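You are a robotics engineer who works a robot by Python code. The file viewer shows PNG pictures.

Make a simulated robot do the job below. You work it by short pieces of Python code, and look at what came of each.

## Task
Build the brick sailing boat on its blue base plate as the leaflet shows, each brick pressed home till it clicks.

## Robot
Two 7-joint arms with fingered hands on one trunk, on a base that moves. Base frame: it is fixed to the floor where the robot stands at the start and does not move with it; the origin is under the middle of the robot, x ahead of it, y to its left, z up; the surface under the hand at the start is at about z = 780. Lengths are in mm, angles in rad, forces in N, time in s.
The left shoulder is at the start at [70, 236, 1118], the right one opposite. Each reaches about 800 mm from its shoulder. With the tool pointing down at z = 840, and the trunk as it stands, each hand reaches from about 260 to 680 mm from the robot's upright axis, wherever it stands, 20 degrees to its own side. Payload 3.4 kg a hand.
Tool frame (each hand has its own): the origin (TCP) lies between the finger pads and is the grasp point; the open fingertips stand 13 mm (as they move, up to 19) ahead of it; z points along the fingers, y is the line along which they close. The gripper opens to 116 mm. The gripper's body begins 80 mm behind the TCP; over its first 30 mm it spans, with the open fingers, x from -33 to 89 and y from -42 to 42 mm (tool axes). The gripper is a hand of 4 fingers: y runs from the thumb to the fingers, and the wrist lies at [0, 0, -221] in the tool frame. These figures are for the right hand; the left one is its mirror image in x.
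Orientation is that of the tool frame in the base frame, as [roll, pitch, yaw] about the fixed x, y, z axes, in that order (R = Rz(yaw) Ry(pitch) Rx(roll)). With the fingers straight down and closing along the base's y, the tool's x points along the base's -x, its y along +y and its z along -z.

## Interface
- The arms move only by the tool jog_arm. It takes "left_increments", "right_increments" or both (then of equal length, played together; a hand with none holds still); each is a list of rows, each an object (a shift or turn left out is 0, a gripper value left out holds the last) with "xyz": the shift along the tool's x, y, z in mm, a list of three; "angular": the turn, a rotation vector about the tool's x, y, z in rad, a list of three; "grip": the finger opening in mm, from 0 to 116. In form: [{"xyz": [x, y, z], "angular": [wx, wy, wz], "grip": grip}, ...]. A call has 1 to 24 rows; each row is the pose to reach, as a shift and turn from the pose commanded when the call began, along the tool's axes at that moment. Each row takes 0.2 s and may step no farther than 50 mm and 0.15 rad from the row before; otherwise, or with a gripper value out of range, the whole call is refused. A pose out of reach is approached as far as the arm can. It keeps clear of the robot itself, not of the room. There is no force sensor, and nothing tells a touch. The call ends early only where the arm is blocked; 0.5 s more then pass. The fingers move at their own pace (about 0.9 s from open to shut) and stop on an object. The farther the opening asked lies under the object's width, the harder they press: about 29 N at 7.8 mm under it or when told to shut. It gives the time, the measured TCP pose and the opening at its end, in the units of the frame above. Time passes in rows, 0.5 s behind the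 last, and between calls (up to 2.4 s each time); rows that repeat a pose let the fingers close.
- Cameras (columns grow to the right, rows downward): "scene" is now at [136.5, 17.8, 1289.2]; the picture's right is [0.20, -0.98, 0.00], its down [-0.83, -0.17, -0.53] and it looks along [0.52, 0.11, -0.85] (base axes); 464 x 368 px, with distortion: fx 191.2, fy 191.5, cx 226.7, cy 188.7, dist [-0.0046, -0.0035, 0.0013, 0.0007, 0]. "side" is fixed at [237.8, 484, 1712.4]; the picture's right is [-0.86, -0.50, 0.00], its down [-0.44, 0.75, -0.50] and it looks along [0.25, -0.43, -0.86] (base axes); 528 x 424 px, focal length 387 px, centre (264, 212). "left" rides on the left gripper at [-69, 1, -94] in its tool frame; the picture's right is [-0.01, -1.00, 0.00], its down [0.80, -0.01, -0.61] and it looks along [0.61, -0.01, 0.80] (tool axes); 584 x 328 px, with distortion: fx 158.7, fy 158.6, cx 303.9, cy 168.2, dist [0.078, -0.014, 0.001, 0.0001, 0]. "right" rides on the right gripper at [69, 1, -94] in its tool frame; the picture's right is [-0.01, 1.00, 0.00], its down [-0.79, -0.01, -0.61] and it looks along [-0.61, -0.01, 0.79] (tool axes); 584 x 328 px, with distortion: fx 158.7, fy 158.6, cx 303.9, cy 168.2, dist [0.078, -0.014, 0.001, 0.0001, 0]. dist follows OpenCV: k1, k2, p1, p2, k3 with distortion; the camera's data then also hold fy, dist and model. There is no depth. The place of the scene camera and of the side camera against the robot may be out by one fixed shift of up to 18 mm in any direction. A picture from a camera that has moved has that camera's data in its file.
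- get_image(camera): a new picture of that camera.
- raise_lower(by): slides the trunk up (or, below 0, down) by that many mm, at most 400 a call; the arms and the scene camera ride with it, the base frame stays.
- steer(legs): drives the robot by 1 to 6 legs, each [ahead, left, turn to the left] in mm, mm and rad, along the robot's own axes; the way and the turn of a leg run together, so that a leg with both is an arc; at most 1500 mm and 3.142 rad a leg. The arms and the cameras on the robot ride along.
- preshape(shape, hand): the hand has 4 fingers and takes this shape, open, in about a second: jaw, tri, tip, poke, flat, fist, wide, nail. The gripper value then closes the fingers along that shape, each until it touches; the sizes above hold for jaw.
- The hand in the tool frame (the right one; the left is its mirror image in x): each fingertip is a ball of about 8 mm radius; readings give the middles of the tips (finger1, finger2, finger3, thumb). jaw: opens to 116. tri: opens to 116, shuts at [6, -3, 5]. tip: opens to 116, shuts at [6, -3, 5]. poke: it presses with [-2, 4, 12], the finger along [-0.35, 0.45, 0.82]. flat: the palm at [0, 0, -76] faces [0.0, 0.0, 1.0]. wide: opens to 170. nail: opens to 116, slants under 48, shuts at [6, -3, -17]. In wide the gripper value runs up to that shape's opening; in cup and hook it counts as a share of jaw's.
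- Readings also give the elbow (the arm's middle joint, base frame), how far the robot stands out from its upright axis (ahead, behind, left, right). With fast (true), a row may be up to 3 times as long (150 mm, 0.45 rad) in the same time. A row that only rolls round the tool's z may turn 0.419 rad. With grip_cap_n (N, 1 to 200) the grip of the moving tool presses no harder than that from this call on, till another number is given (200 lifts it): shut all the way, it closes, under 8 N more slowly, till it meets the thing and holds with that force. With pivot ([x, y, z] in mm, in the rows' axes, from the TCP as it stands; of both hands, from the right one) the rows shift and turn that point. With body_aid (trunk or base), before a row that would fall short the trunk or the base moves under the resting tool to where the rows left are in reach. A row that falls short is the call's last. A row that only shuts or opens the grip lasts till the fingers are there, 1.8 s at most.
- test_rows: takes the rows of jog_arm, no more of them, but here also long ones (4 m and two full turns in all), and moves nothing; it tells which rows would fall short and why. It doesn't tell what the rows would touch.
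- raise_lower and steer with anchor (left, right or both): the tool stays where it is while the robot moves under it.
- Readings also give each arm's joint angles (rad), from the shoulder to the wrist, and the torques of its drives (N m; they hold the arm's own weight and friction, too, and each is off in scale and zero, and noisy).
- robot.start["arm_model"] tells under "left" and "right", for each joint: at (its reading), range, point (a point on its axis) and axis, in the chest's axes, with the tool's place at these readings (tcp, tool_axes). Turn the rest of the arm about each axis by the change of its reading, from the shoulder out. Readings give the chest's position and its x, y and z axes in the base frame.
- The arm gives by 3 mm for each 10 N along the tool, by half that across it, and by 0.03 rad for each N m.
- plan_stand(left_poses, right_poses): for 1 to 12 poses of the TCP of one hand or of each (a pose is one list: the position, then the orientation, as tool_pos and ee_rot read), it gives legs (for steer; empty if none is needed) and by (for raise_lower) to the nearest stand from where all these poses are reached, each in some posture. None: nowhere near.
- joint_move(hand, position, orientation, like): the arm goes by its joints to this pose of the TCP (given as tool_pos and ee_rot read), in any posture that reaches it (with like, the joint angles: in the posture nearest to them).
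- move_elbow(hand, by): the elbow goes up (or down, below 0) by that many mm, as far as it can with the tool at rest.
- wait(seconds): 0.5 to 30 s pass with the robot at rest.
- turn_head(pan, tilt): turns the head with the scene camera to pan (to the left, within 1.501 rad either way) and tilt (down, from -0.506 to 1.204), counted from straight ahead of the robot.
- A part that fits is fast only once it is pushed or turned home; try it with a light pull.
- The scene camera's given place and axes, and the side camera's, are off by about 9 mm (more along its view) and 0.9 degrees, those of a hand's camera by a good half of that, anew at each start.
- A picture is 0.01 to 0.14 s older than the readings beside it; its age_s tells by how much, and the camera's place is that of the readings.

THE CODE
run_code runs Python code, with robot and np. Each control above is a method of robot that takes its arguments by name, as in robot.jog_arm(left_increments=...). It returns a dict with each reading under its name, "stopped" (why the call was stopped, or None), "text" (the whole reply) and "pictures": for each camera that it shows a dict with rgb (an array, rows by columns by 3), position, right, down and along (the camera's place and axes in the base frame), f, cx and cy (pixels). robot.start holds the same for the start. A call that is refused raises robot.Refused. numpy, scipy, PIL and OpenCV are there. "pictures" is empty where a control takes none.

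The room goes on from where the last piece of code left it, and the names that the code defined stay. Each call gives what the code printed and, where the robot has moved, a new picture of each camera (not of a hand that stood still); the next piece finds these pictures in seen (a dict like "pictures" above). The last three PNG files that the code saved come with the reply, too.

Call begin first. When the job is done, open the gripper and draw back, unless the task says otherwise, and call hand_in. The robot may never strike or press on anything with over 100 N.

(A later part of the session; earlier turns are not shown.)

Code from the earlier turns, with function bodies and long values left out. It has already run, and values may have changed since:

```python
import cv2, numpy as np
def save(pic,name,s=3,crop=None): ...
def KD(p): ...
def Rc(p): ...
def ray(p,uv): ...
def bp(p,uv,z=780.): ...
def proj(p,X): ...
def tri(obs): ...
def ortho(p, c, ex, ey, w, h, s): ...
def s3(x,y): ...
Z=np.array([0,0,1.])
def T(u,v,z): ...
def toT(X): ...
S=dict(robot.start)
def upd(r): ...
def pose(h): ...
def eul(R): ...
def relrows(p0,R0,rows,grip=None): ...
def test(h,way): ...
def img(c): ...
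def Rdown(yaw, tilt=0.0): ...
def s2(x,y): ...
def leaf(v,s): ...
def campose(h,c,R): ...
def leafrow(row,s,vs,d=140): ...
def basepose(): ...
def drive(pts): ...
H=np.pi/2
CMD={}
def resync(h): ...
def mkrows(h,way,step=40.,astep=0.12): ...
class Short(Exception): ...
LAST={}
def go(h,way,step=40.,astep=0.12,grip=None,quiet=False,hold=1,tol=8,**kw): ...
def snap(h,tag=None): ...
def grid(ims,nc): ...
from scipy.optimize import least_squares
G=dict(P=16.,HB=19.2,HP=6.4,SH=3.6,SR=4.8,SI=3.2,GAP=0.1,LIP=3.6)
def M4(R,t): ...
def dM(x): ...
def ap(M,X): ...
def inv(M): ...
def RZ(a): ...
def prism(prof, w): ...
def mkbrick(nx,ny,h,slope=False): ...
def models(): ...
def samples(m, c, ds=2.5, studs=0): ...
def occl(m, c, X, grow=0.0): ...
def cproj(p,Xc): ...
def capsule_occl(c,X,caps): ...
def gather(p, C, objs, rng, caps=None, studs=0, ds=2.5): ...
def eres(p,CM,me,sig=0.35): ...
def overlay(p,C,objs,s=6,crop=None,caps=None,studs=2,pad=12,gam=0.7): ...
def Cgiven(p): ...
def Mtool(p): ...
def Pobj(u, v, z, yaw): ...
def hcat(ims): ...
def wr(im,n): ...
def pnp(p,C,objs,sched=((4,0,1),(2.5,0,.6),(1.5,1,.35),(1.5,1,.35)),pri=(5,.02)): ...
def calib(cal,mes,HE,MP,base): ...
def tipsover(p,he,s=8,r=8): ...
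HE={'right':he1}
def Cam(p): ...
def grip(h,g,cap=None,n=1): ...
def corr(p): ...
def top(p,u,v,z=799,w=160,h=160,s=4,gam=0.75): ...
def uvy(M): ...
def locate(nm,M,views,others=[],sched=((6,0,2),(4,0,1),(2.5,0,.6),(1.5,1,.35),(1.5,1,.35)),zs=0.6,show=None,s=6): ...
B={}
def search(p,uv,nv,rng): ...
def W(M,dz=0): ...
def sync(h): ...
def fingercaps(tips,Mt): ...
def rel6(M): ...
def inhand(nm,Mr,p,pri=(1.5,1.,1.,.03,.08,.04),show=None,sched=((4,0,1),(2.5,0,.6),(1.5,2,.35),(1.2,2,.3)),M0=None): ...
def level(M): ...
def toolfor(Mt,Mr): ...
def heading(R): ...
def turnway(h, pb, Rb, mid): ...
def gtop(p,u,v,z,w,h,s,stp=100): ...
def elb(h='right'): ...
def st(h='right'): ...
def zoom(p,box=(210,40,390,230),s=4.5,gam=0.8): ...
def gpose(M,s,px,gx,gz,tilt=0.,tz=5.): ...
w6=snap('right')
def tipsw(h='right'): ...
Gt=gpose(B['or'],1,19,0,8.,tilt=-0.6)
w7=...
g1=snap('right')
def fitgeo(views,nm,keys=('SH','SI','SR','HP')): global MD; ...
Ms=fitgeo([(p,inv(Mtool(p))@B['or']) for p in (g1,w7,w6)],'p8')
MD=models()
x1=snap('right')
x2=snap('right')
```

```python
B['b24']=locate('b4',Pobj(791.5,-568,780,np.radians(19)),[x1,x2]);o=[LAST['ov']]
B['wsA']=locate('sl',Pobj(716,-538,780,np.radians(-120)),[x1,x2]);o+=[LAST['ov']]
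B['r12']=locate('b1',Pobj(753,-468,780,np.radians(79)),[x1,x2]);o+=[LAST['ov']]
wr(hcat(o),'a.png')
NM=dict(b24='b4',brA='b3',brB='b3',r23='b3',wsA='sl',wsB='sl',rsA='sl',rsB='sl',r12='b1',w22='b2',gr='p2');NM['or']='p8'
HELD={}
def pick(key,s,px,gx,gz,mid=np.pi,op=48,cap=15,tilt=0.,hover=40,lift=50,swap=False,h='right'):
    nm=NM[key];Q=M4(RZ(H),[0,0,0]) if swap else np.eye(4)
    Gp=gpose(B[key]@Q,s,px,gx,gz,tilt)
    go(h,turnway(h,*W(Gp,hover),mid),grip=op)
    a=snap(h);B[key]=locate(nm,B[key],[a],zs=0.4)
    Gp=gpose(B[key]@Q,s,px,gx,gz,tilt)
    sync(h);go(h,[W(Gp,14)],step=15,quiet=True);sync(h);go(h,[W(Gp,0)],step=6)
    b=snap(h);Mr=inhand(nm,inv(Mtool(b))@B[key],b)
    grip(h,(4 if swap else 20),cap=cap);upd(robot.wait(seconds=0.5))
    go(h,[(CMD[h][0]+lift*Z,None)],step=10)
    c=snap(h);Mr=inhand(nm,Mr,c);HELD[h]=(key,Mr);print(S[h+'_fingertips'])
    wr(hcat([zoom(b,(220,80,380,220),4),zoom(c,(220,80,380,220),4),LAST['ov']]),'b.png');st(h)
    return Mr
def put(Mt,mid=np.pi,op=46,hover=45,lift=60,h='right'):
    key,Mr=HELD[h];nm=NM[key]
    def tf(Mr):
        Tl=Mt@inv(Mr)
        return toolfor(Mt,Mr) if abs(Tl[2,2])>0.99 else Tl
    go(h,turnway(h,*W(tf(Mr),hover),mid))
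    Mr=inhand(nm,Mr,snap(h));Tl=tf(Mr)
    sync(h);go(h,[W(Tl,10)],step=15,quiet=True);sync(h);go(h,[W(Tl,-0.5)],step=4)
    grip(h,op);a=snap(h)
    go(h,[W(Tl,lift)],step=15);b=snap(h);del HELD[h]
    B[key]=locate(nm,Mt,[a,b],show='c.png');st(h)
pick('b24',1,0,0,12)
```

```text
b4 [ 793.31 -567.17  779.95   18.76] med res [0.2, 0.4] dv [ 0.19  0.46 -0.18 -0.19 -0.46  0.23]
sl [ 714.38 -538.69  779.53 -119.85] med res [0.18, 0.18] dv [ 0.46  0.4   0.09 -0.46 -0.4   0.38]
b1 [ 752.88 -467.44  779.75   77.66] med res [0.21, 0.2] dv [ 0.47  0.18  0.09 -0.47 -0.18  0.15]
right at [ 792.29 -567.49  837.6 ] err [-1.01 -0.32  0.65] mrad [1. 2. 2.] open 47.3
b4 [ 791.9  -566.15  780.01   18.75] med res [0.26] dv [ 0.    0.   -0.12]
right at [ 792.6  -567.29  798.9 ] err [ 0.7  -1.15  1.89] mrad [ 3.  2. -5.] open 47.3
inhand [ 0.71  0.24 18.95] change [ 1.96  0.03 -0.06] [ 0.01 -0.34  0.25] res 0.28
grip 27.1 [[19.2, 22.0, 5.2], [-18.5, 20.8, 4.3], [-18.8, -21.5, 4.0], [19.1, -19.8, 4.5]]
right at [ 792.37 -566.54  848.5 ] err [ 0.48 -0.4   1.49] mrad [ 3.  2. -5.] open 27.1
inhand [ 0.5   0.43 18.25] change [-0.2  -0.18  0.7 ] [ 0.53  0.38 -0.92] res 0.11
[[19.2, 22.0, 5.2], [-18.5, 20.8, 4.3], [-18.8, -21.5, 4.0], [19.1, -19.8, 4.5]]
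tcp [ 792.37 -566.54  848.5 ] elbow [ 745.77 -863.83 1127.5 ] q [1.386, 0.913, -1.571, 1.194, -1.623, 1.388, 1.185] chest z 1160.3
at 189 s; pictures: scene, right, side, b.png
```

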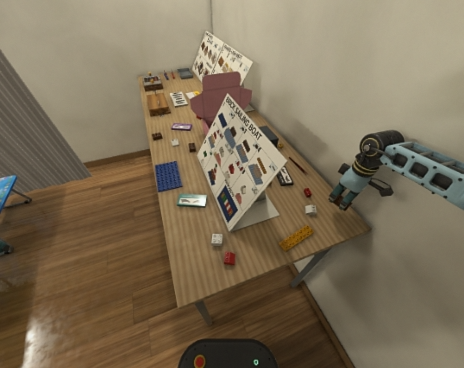

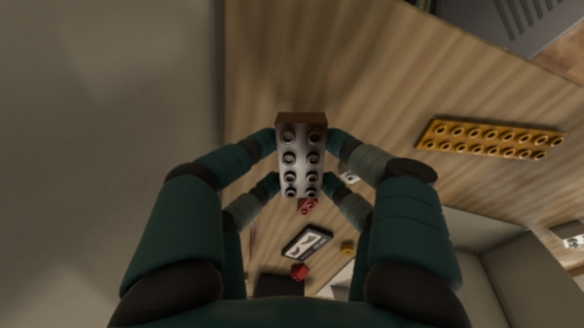

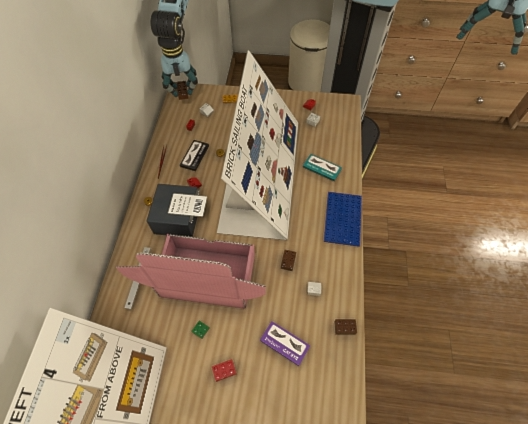

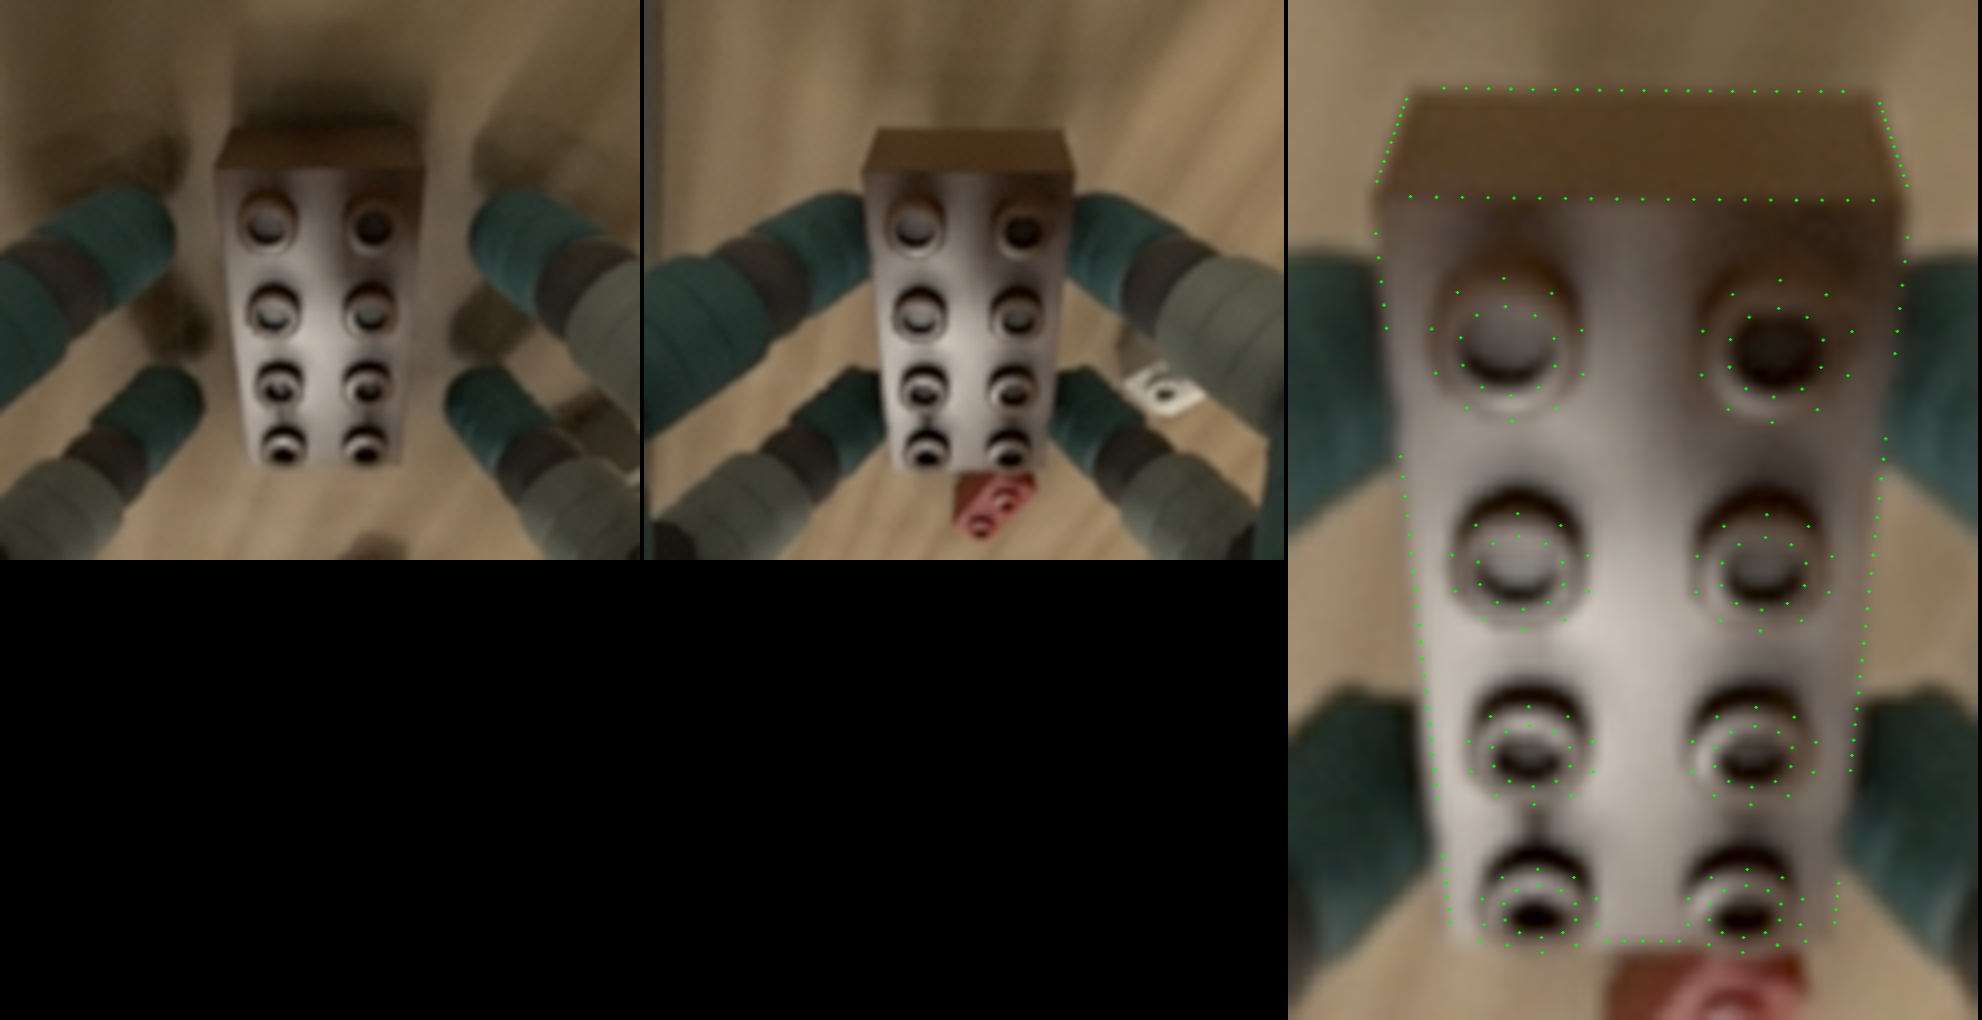

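```python
def around(front,R=None,z=875):
    pts=[T(690,-610,z),T(570,-665,z),T(420,-660,z),T(320,-590,z)]
    if not front: pts=pts[::-1]
    for p in pts:
        go('right',[(p,R)],hold=0,quiet=True)
        e=elb();print('   elbow',e.round())
        assert e[0]<795
around(True,Rdown(H+0.3))
put(Pobj(250,-480,780,0))
```

```text
elbow [ 759. -905. 1141.]
   elbow [ 756. -900. 1135.]
   elbow [ 692. -790. 1118.]
   elbow [ 599. -720. 1115.]
right at [ 251.65 -477.16  844.1 ] err [1.23 2.34 0.85] mrad [-1. -1. -7.] open 27.5
inhand [ 0.28  0.27 17.89] change [-0.22  0.16  0.36] [-0.02  0.28 -0.04] res 0.16
SHORT [ 250.15 -478.36  831.7 ] [-0.12  1.35 23.81] [-0.   -0.   -0.01] time: 196.7
left_tool_pos: [178.2, -544.0, 1090.1]
left_ee_rot: [-3.14, -0.002, -1.516]
left_opening: 116.0
left_shape: jaw
left_fingertips: [[-19.5, 66.8, 4.8], [19.3, 65.8, 5.0], [18.9, -66.4, 5.5], [-18.7, -66.5, 5.0]]
left_joint angles: [1.51, 1.922, -0.937, 2.264, 1.979, -1.988, 2.007]
left_joi
Traceback (most recent call last):
  File "code39", line 10, in <module>
    put(Pobj(250,-480,780,0))
    ~~~^^^^^^^^^^^^^^^^^^^^^^
  File "code38", line 28, in put
    sync(h);go(h,[W(Tl,10)],step=15,quiet=True);sync(h);go(h,[W(Tl,-0.5)],step=4)
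            ~~^^^^^^^^^^^^^^^^^^^^^^^^^^^^^^^^^
  File "code11", line 27, in go
    print('SHORT',toT(p),toT(p-p0),ea,r['text'][:300]); CMD[h]=(p,R); raise Short()
                                                                      ^^^^^^^^^^^^^
Short
at 197 s; pictures: scene, right, side
```

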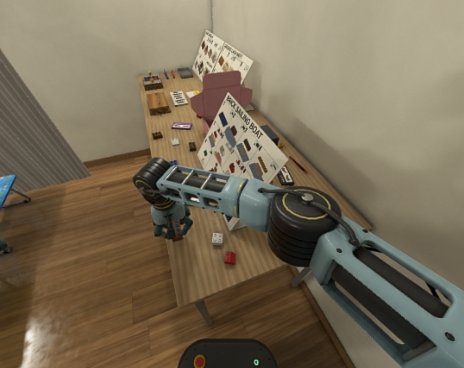

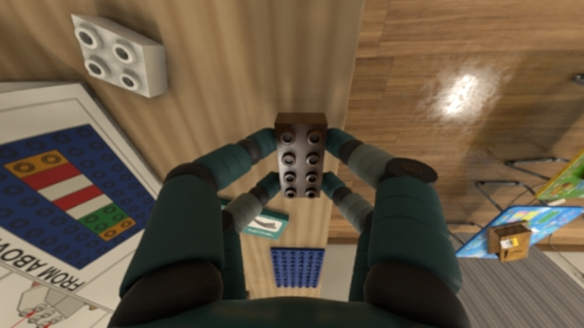

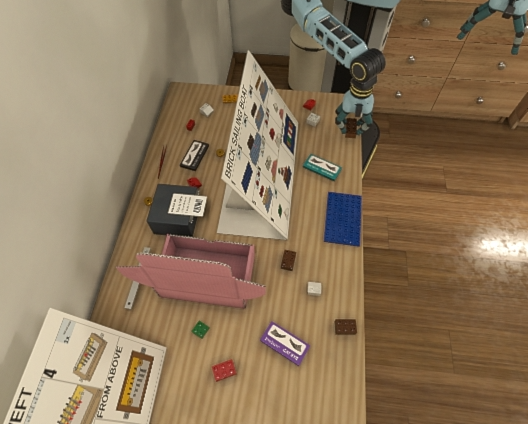

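```python
def why(): print('\n'.join(l for l in LAST['r']['text'].split('\n') if 'reach' in l or 'block' in l or 'short' in l))
why();st();print(S['trunk travel left (down, up)'])
```

```text
right hand out of reach, approached as far as the arm can: row 2 (row 2: the arm would meet the robot's body; short by 13.0 mm and 0.0 rad)
tcp [ 250.15 -478.36  831.7 ] elbow [ 452.39 -703.79 1100.3 ] q [1.335, -0.394, -1.623, 0.759, -1.751, 1.438, 2.391] chest z 1157.7
[-666.0, 274.0]
at 197 s; pictures: none, as the robot has not moved
```

```python
go('right',[(CMD['right'][0]+20*Z,None)])
r=upd(robot.steer(legs=[[0,0,0.2]],anchor='right'));print(basepose());resync('right');resync('left');st()
put(Pobj(250,-480,780,0))
```

```text
right at [ 251.32 -479.19  852.9 ] err [ 1.17 -0.83  1.2 ] mrad [ 1. -0.  0.] open 27.5
(np.float64(248.68266808071834), np.float64(-957.6578619717249), 1.415)
tcp [ 251.61 -478.77  853.1 ] elbow [ 502.61 -653.4  1108.7 ] q [1.388, -0.014, -1.595, 1.189, -1.74, 1.489, 2.628] chest z 1157.7
right at [ 250.39 -478.57  842.7 ] err [-0.03  0.92 -0.55] mrad [ 1. -1.  2.] open 27.5
inhand [ 0.28  0.3  17.88] change [-0.22  0.12  0.37] [-0.15  0.16  0.03] res 0.16
right at [ 250.01 -479.72  798.4 ] err [-0.29  0.    1.02] mrad [-1.  1. -5.] open 27.7
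grip 47.0 [[19.3, 31.2, 5.1], [-19.2, 30.9, 4.1], [-19.2, -30.2, 4.0], [18.8, -31.4, 3.7]]
right at [ 249.99 -479.49  856.8 ] err [-0.31  0.22 -1.08] mrad [-1. -2. -5.] open 47.0
b4 [ 248.81 -480.33  779.79   -0.27] med res [0.23, 0.19] dv [-0.43  0.13  0.21  0.43 -0.13 -0.  ]
tcp [ 249.99 -479.49  856.8 ] elbow [ 502.49 -652.15 1106.8 ] q [1.391, -0.003, -1.587, 1.21, -1.735, 1.492, 2.637] chest z 1157.7
at 207 s; pictures: scene, right, left, side, c.png
```

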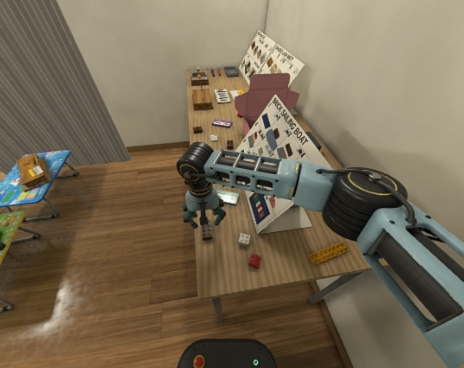

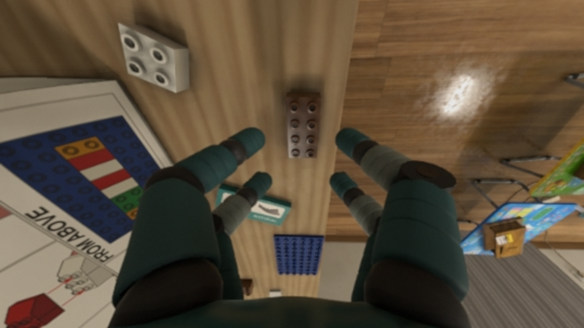

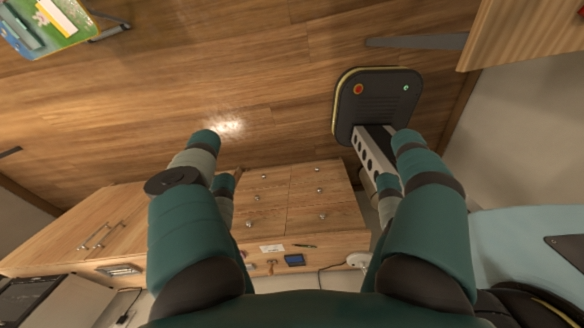

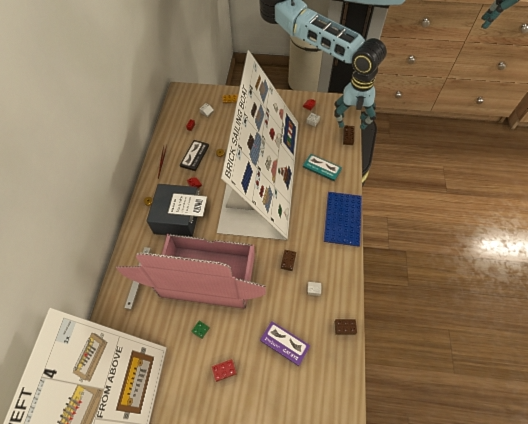

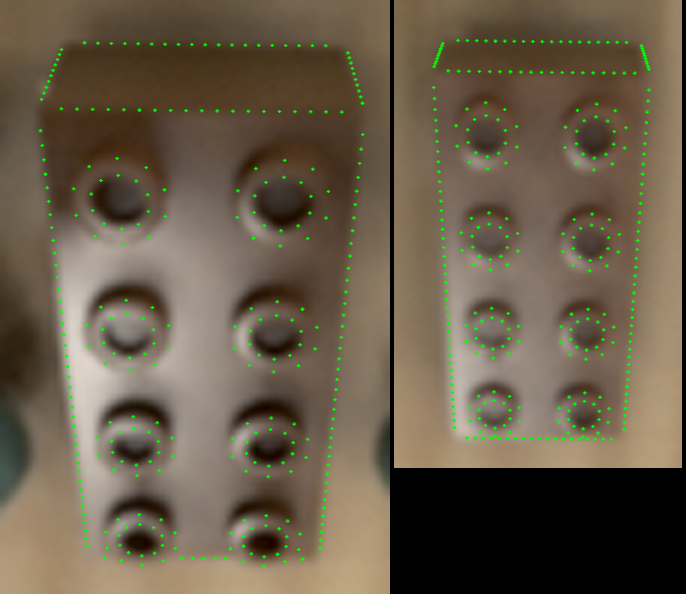

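```python
around(False,Rdown(2.3))
pick('wsA',-1,19,-4,12)
```

```text
elbow [ 612. -682. 1119.]
   elbow [ 712. -759. 1122.]
   elbow [ 766. -898. 1145.]
   elbow [ 766. -904. 1145.]
right at [ 703.85 -533.71  835.1 ] err [ 2.48 -2.48 -1.43] mrad [-4.  5. -1.] open 48.3
sl [ 713.4  -538.59  779.66 -119.94] med res [0.13] dv [-0.    0.   -0.29]
right at [ 700.76 -533.8   796.6 ] err [ 0.36 -2.7  -0.06] mrad [ 1.  3. -1.] open 48.3
inhand [14.93 -1.66 16.62] change [-1.54  0.52  0.28] [ 0.16 -0.65  0.04] res 0.09
grip 24.9 [[18.9, 21.0, 4.0], [-19.2, 5.9, -0.8], [-19.0, -5.6, -0.9], [19.1, -21.4, 3.3]]
right at [ 700.08 -532.85  845.9 ] err [-0.32 -1.75 -0.76] mrad [ 2.  2. -1.] open 24.8
inhand [14.8   0.17 15.98] change [0.14 1.84 0.63] [-0.55  0.4   0.13] res 0.22
[[18.9, 21.0, 4.0], [-19.2, 5.9, -0.8], [-19.0, -5.6, -0.9], [19.1, -21.4, 3.3]]
tcp [ 700.08 -532.85  845.9 ] elbow [ 745.73 -829.65 1137.7 ] q [1.405, 1.164, -1.635, 1.571, -1.637, 1.349, 0.787] chest z 1159.5
at 220 s; pictures: scene, right, side, b.png
```

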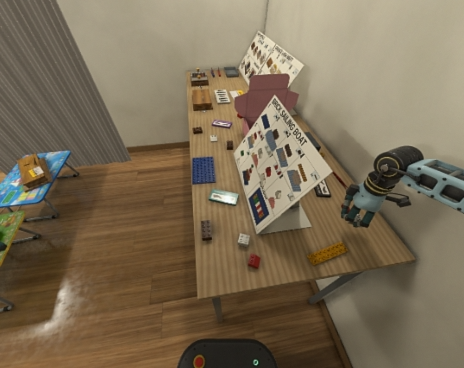

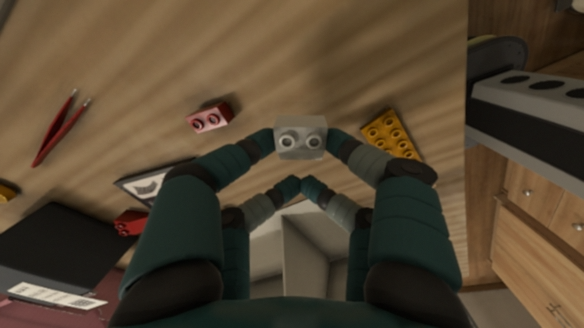

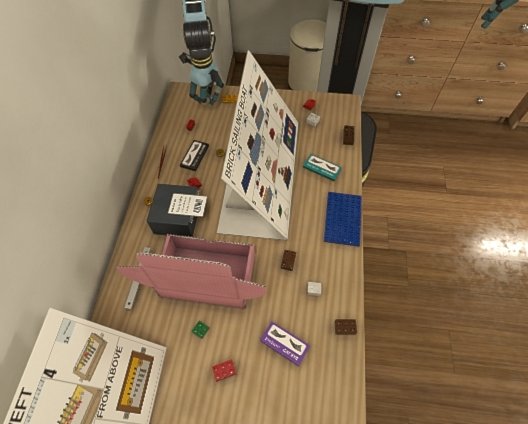

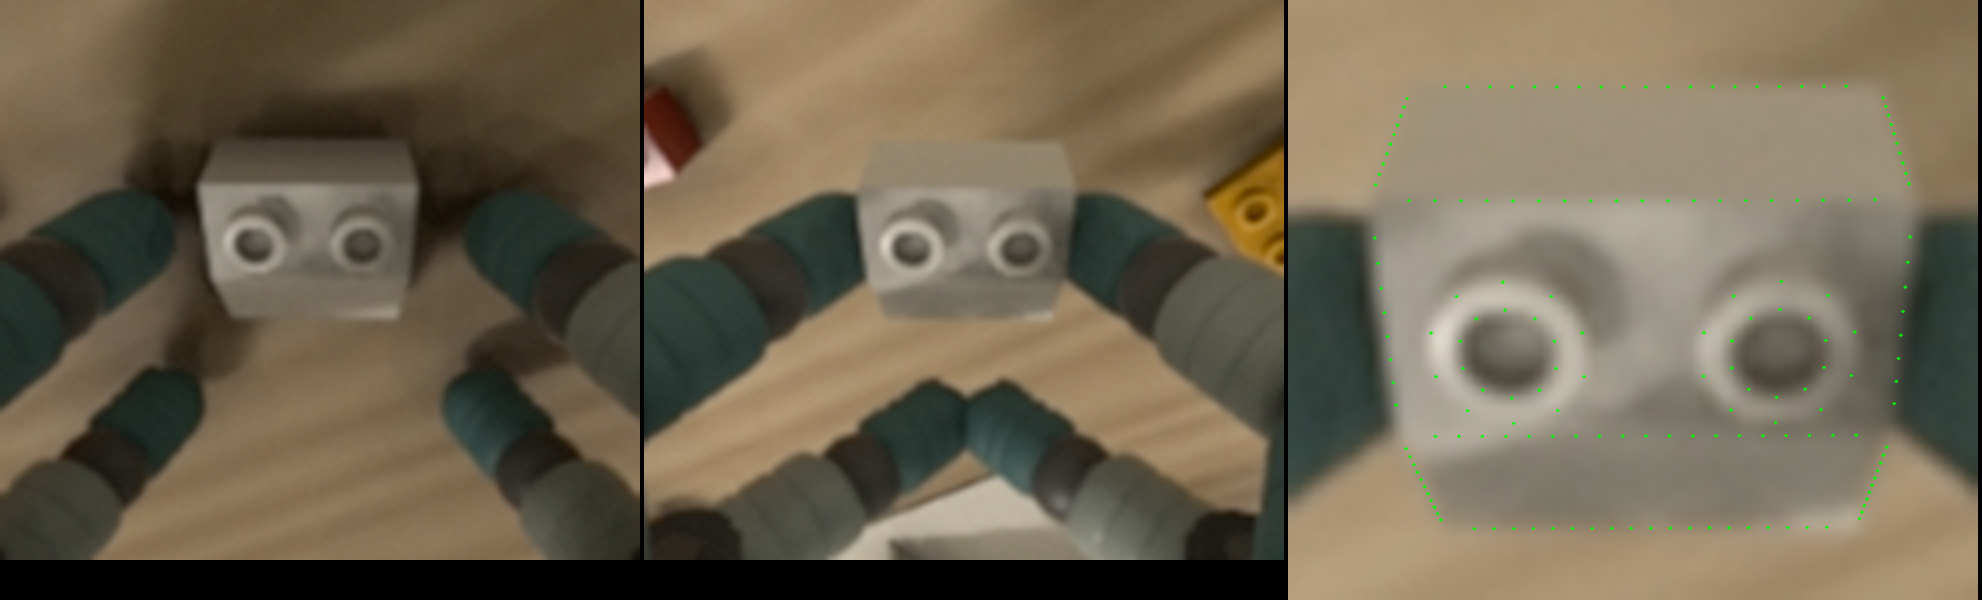

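```python
around(True,Rdown(2.8))
put(Pobj(325,-455,780,0))
go('right',[(T(320,-590,875),Rdown(3.0))])
around(False,Rdown(1.9))
pick('r12',-1,-19,0,12,op=32,swap=True)
```

```text
elbow [ 764. -904. 1150.]
   elbow [ 765. -897. 1146.]
   elbow [ 707. -756. 1124.]
   elbow [ 612. -676. 1116.]
right at [ 323.67 -471.58  840.3 ] err [-1.09 -1.79 -0.68] mrad [-2. -4. -2.] open 23.3
inhand [15.1  -0.1  16.16] change [-0.3  -0.27 -0.18] [ 0.62  0.62 -0.16] res 0.16
right at [ 325.38 -469.38  796.2 ] err [0.31 0.72 0.54] mrad [4. 3. 3.] open 23.3
grip 45.8 [[19.0, 31.9, 3.8], [-18.9, 28.6, 3.4], [-19.3, -29.3, 4.0], [18.7, -30.7, 4.9]]
right at [ 326.09 -471.53  855.6 ] err [ 1.01 -1.43 -0.56] mrad [4. 3. 3.] open 46.0
sl [ 326.21 -455.07  780.06    0.12] med res [0.09, 0.09] dv [ 0.51  0.03 -0.26 -0.51 -0.03  0.2 ]
tcp [ 326.09 -471.53  855.6 ] elbow [ 564.49 -660.56 1121.8 ] q [1.463, 0.22, -1.67, 1.367, -1.655, 1.424, -0.567] chest z 1155.6
right at [ 321.05 -590.14  875.4 ] err [ 1.05 -0.14  0.4 ] mrad [ 3. -4.  1.] open 45.9
   elbow [ 612. -678. 1112.]
   elbow [ 707. -757. 1119.]
   elbow [ 764. -897. 1143.]
   elbow [ 767. -900. 1149.]
right at [ 750.89 -487.18  836.8 ] err [ 2.07 -1.17  0.05] mrad [ 1. -3. -3.] open 30.7
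b1 [ 754.56 -467.01  779.74   77.51] med res [0.16] dv [0.   0.   0.03]
right at [ 751.16 -486.53  797.4 ] err [ 0.71 -0.97  0.66] mrad [-3. -3. -2.] open 31.3
inhand [-19.63   2.45  17.43] change [-1.43 -0.19  0.18] [-0.37  0.31  0.13] res 0.12
grip 7.9 [[18.7, 5.7, 2.2], [-18.9, 13.5, 4.2], [-18.4, -12.2, 3.7], [19.4, -6.1, 2.2]]
right at [ 750.98 -487.22  846.  ] err [ 0.53 -1.65 -0.74] mrad [-1. -4. -2.] open 7.9
inhand [-19.39   1.65  16.52] change [ 0.78 -0.25  0.92] [0.47 0.03 0.14] res 0.1
[[18.7, 5.7, 2.2], [-18.9, 13.5, 4.2], [-18.4, -12.2, 3.7], [19.4, -6.1, 2.2]]
tcp [ 750.98 -487.22  846.  ] elbow [ 726.95 -786.67 1125.1 ] q [1.393, 0.991, -1.587, 1.168, -1.599, 1.381, 1.817] chest z 1156.9
at 252 s; pictures: scene, right, side, c.png, b.png
```

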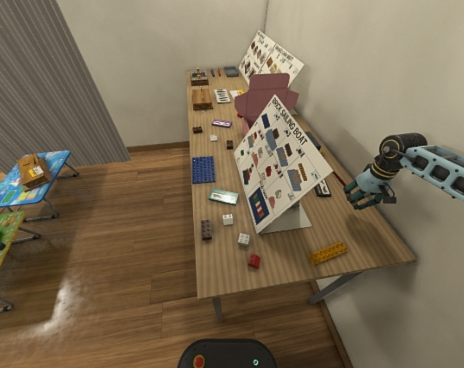

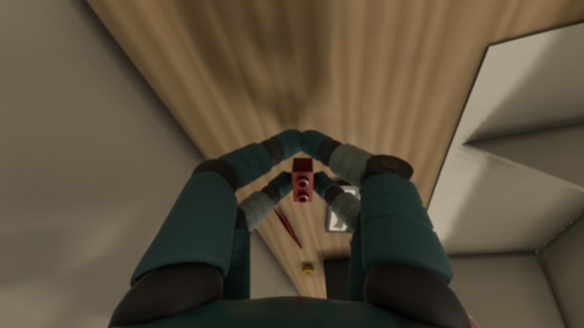

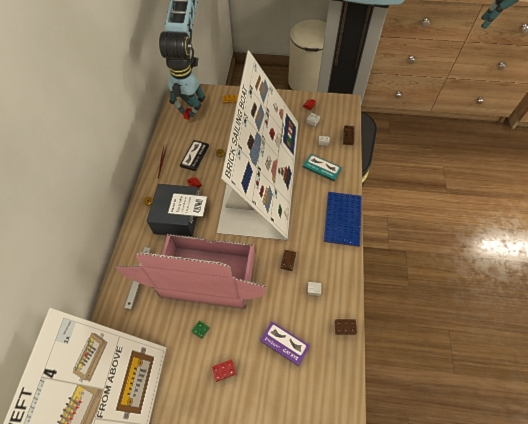

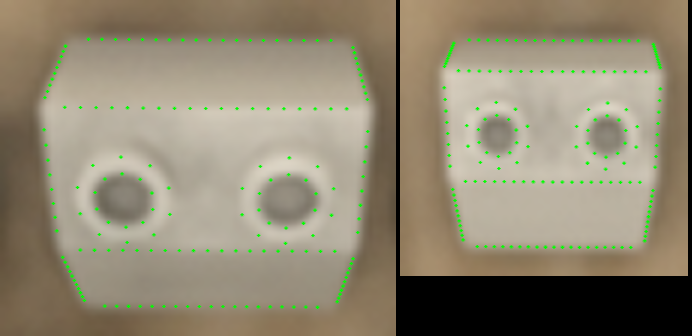

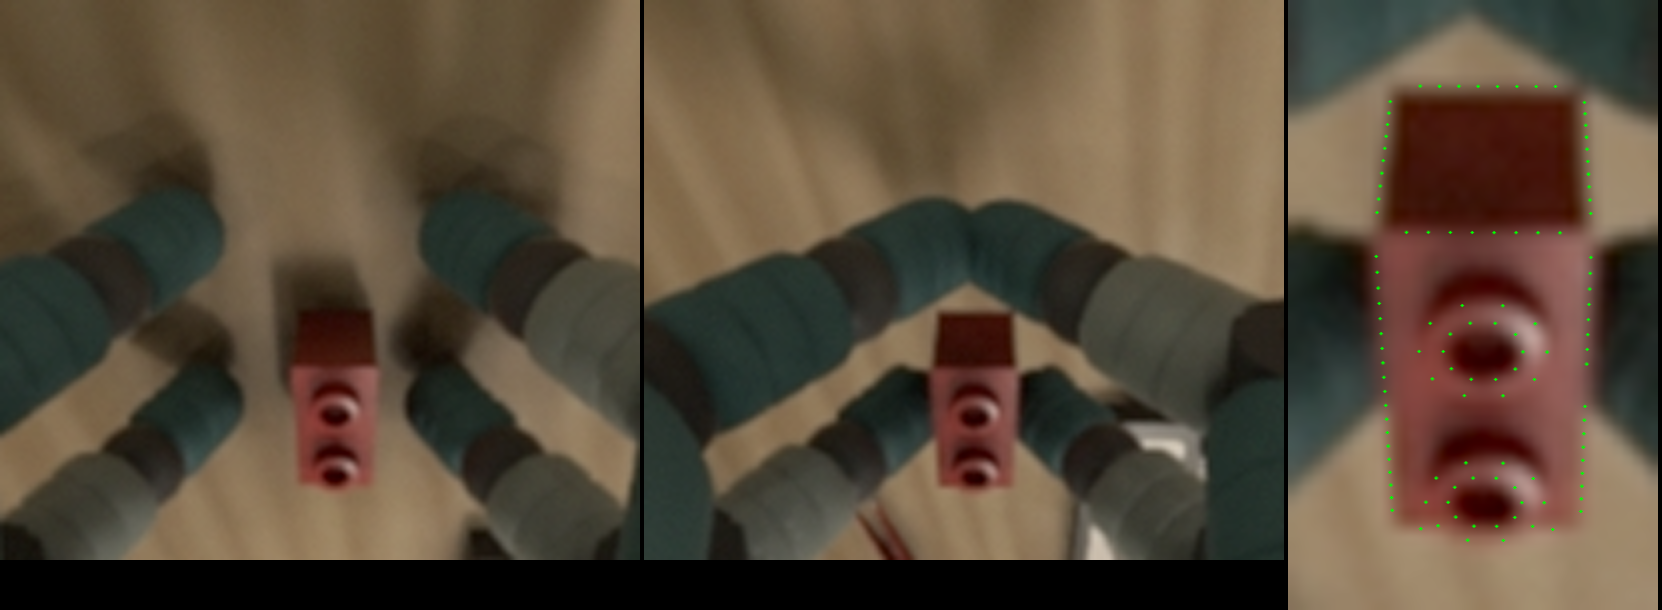

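```python
around(True,Rdown(2.6))
put(Pobj(255,-565,780,np.pi),op=30)
around(False,Rdown(1.9))
go('right',[(T(700,-450,900),Rdown(H))]);st();y1=snap('right')
save(y1,'a.png',3);wr(top(y1,700,-270,795,260,260,3.5),'b.png')
```

```text
elbow [ 765. -901. 1150.]
   elbow [ 765. -895. 1142.]
   elbow [ 707. -758. 1119.]
   elbow [ 612. -679. 1117.]
right at [ 274.75 -566.16  839.4 ] err [ 0.35 -2.68 -2.12] mrad [ 1. -4.  2.] open 7.9
inhand [-19.41   1.53  16.3 ] change [0.12 0.02 0.22] [-0.24 -0.03 -0.14] res 0.09
right at [ 274.74 -562.89  796.9 ] err [0.32 0.67 1.1 ] mrad [-1.  2. -3.] open 7.9
grip 30.7 [[18.4, 23.0, 4.4], [-19.3, 23.2, 5.1], [-18.9, -23.1, 4.9], [19.0, -23.2, 4.3]]
right at [ 276.35 -563.69  855.7 ] err [ 1.94 -0.13 -0.6 ] mrad [ 2.  2. -3.] open 30.8
b1 [ 256.14 -563.8   780.29  179.65] med res [0.1, 0.1] dv [ 0.48 -0.15 -0.31 -0.48  0.15  0.02]
tcp [ 276.35 -563.69  855.7 ] elbow [ 566.96 -662.92 1111.9 ] q [1.393, 0.225, -1.649, 1.702, -1.761, 1.471, 1.346] chest z 1162.1
   elbow [ 615. -681. 1108.]
   elbow [ 710. -765. 1116.]
   elbow [ 764. -897. 1146.]
   elbow [ 767. -901. 1149.]
right at [ 698.92 -449.01  898.1 ] err [-1.08  0.99 -1.9 ] mrad [-2.  7.  2.] open 30.8
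tcp [ 698.92 -449.01  898.1 ] elbow [ 705.52 -754.42 1138.9 ] q [1.438, 0.855, -1.492, 1.126, -1.634, 1.511, 1.686] chest z 1163.3
at 276 s; pictures: scene, right, side, c.png, a.png, b.png
```

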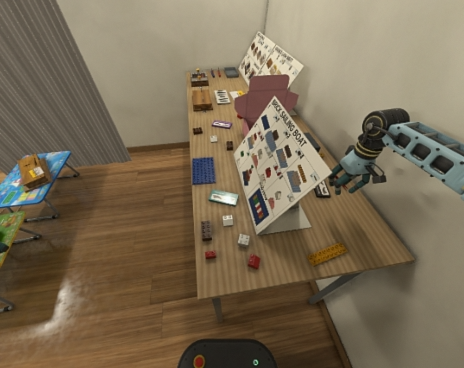

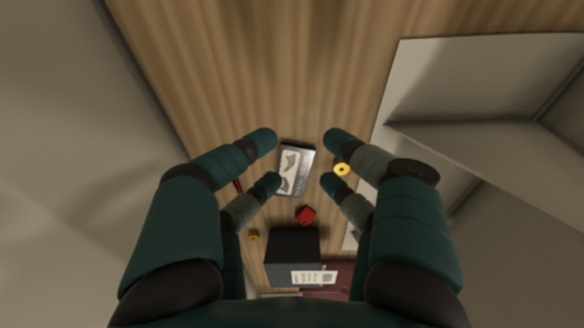

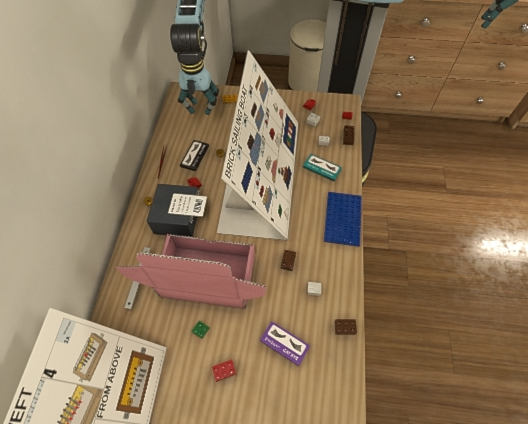

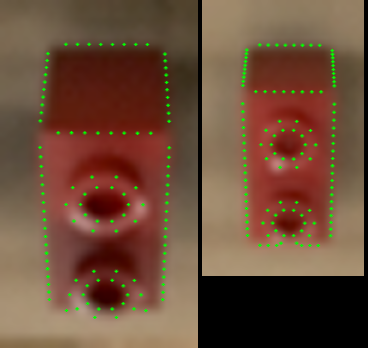

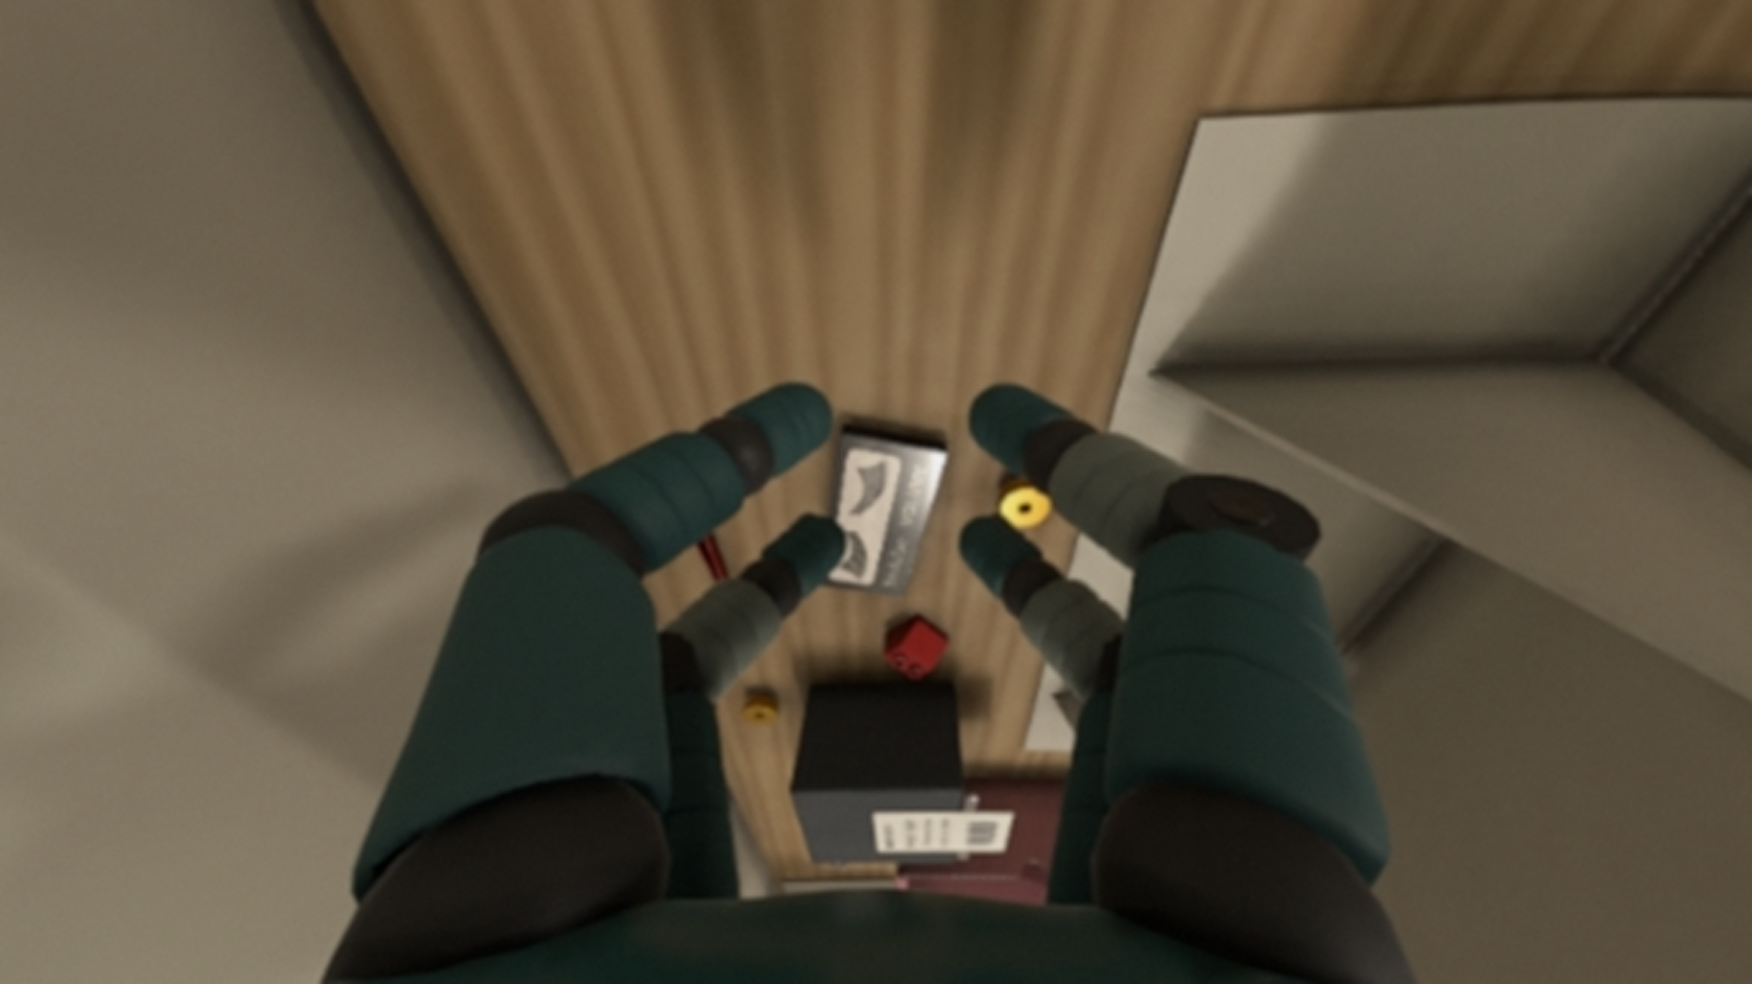

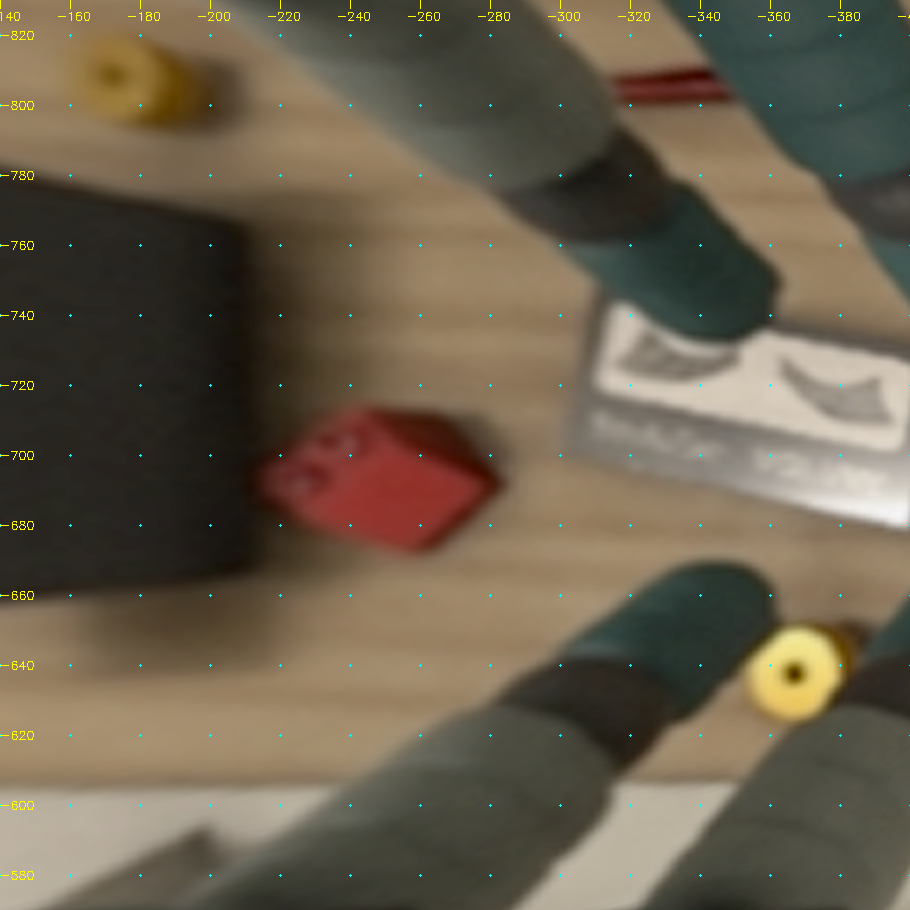

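```python
def adrive(du,dv,dh,h='right'):
    x,y,hd=S['robot x, y, heading'];d=T(du,dv,0);c,s=np.cos(hd+dh/2),np.sin(hd+dh/2)
    r=upd(robot.steer(legs=[[float(c*d[0]+s*d[1]),float(-s*d[0]+c*d[1]),float(dh)]],anchor=h));print('base',np.array(basepose()))
    resync('right');sync('left');st(h)
go('right',[(T(705,-420,900),Rdown(H))]);st()
adrive(55,15,0.05)
go('right',[(T(705,-375,900),Rdown(H))]);st();y2=snap('right')
adrive(50,15,0.08)
go('right',[(T(705,-330,900),Rdown(H))]);st();y3=snap('right')
save(y3,'a.png',3);wr(top(y3,700,-250,790,200,200,4),'b.png')
```

```text
right at [ 703.01 -419.43  896.8 ] err [-1.99  0.57 -3.2 ] mrad [-3.  7.  2.] open 30.8
tcp [ 703.01 -419.43  896.8 ] elbow [ 679.87 -723.4  1139.9 ] q [1.45, 0.702, -1.489, 0.866, -1.635, 1.515, 1.578] chest z 1163.3
base [ 301.98 -942.21    1.46]
tcp [ 703.28 -418.79  896.4 ] elbow [ 753.8  -720.72 1138.4 ] q [1.429, 0.871, -1.487, 1.23, -1.639, 1.52, 1.822] chest z 1162.8
right at [ 702.97 -373.83  900.8 ] err [-2.03  1.17  0.8 ] mrad [-3.  1.  5.] open 30.8
tcp [ 702.97 -373.83  900.8 ] elbow [ 715.56 -680.49 1136.8 ] q [1.456, 0.668, -1.484, 0.901, -1.651, 1.525, 1.695] chest z 1162.8
base [ 351.76 -926.34    1.54]
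tcp [ 703.29 -375.38  900.9 ] elbow [ 788.36 -671.34 1139.  ] q [1.429, 0.878, -1.478, 1.276, -1.658, 1.524, 1.939] chest z 1163.3
right at [ 704.08 -330.13  899.3 ] err [-0.92 -0.13 -0.7 ] mrad [-2.  1. -4.] open 30.8
tcp [ 704.08 -330.13  899.3 ] elbow [ 741.92 -637.28 1138.1 ] q [1.447, 0.675, -1.475, 0.923, -1.66, 1.527, 1.798] chest z 1163.3
at 284 s; pictures: scene, right, left, side, a.png, b.png
```

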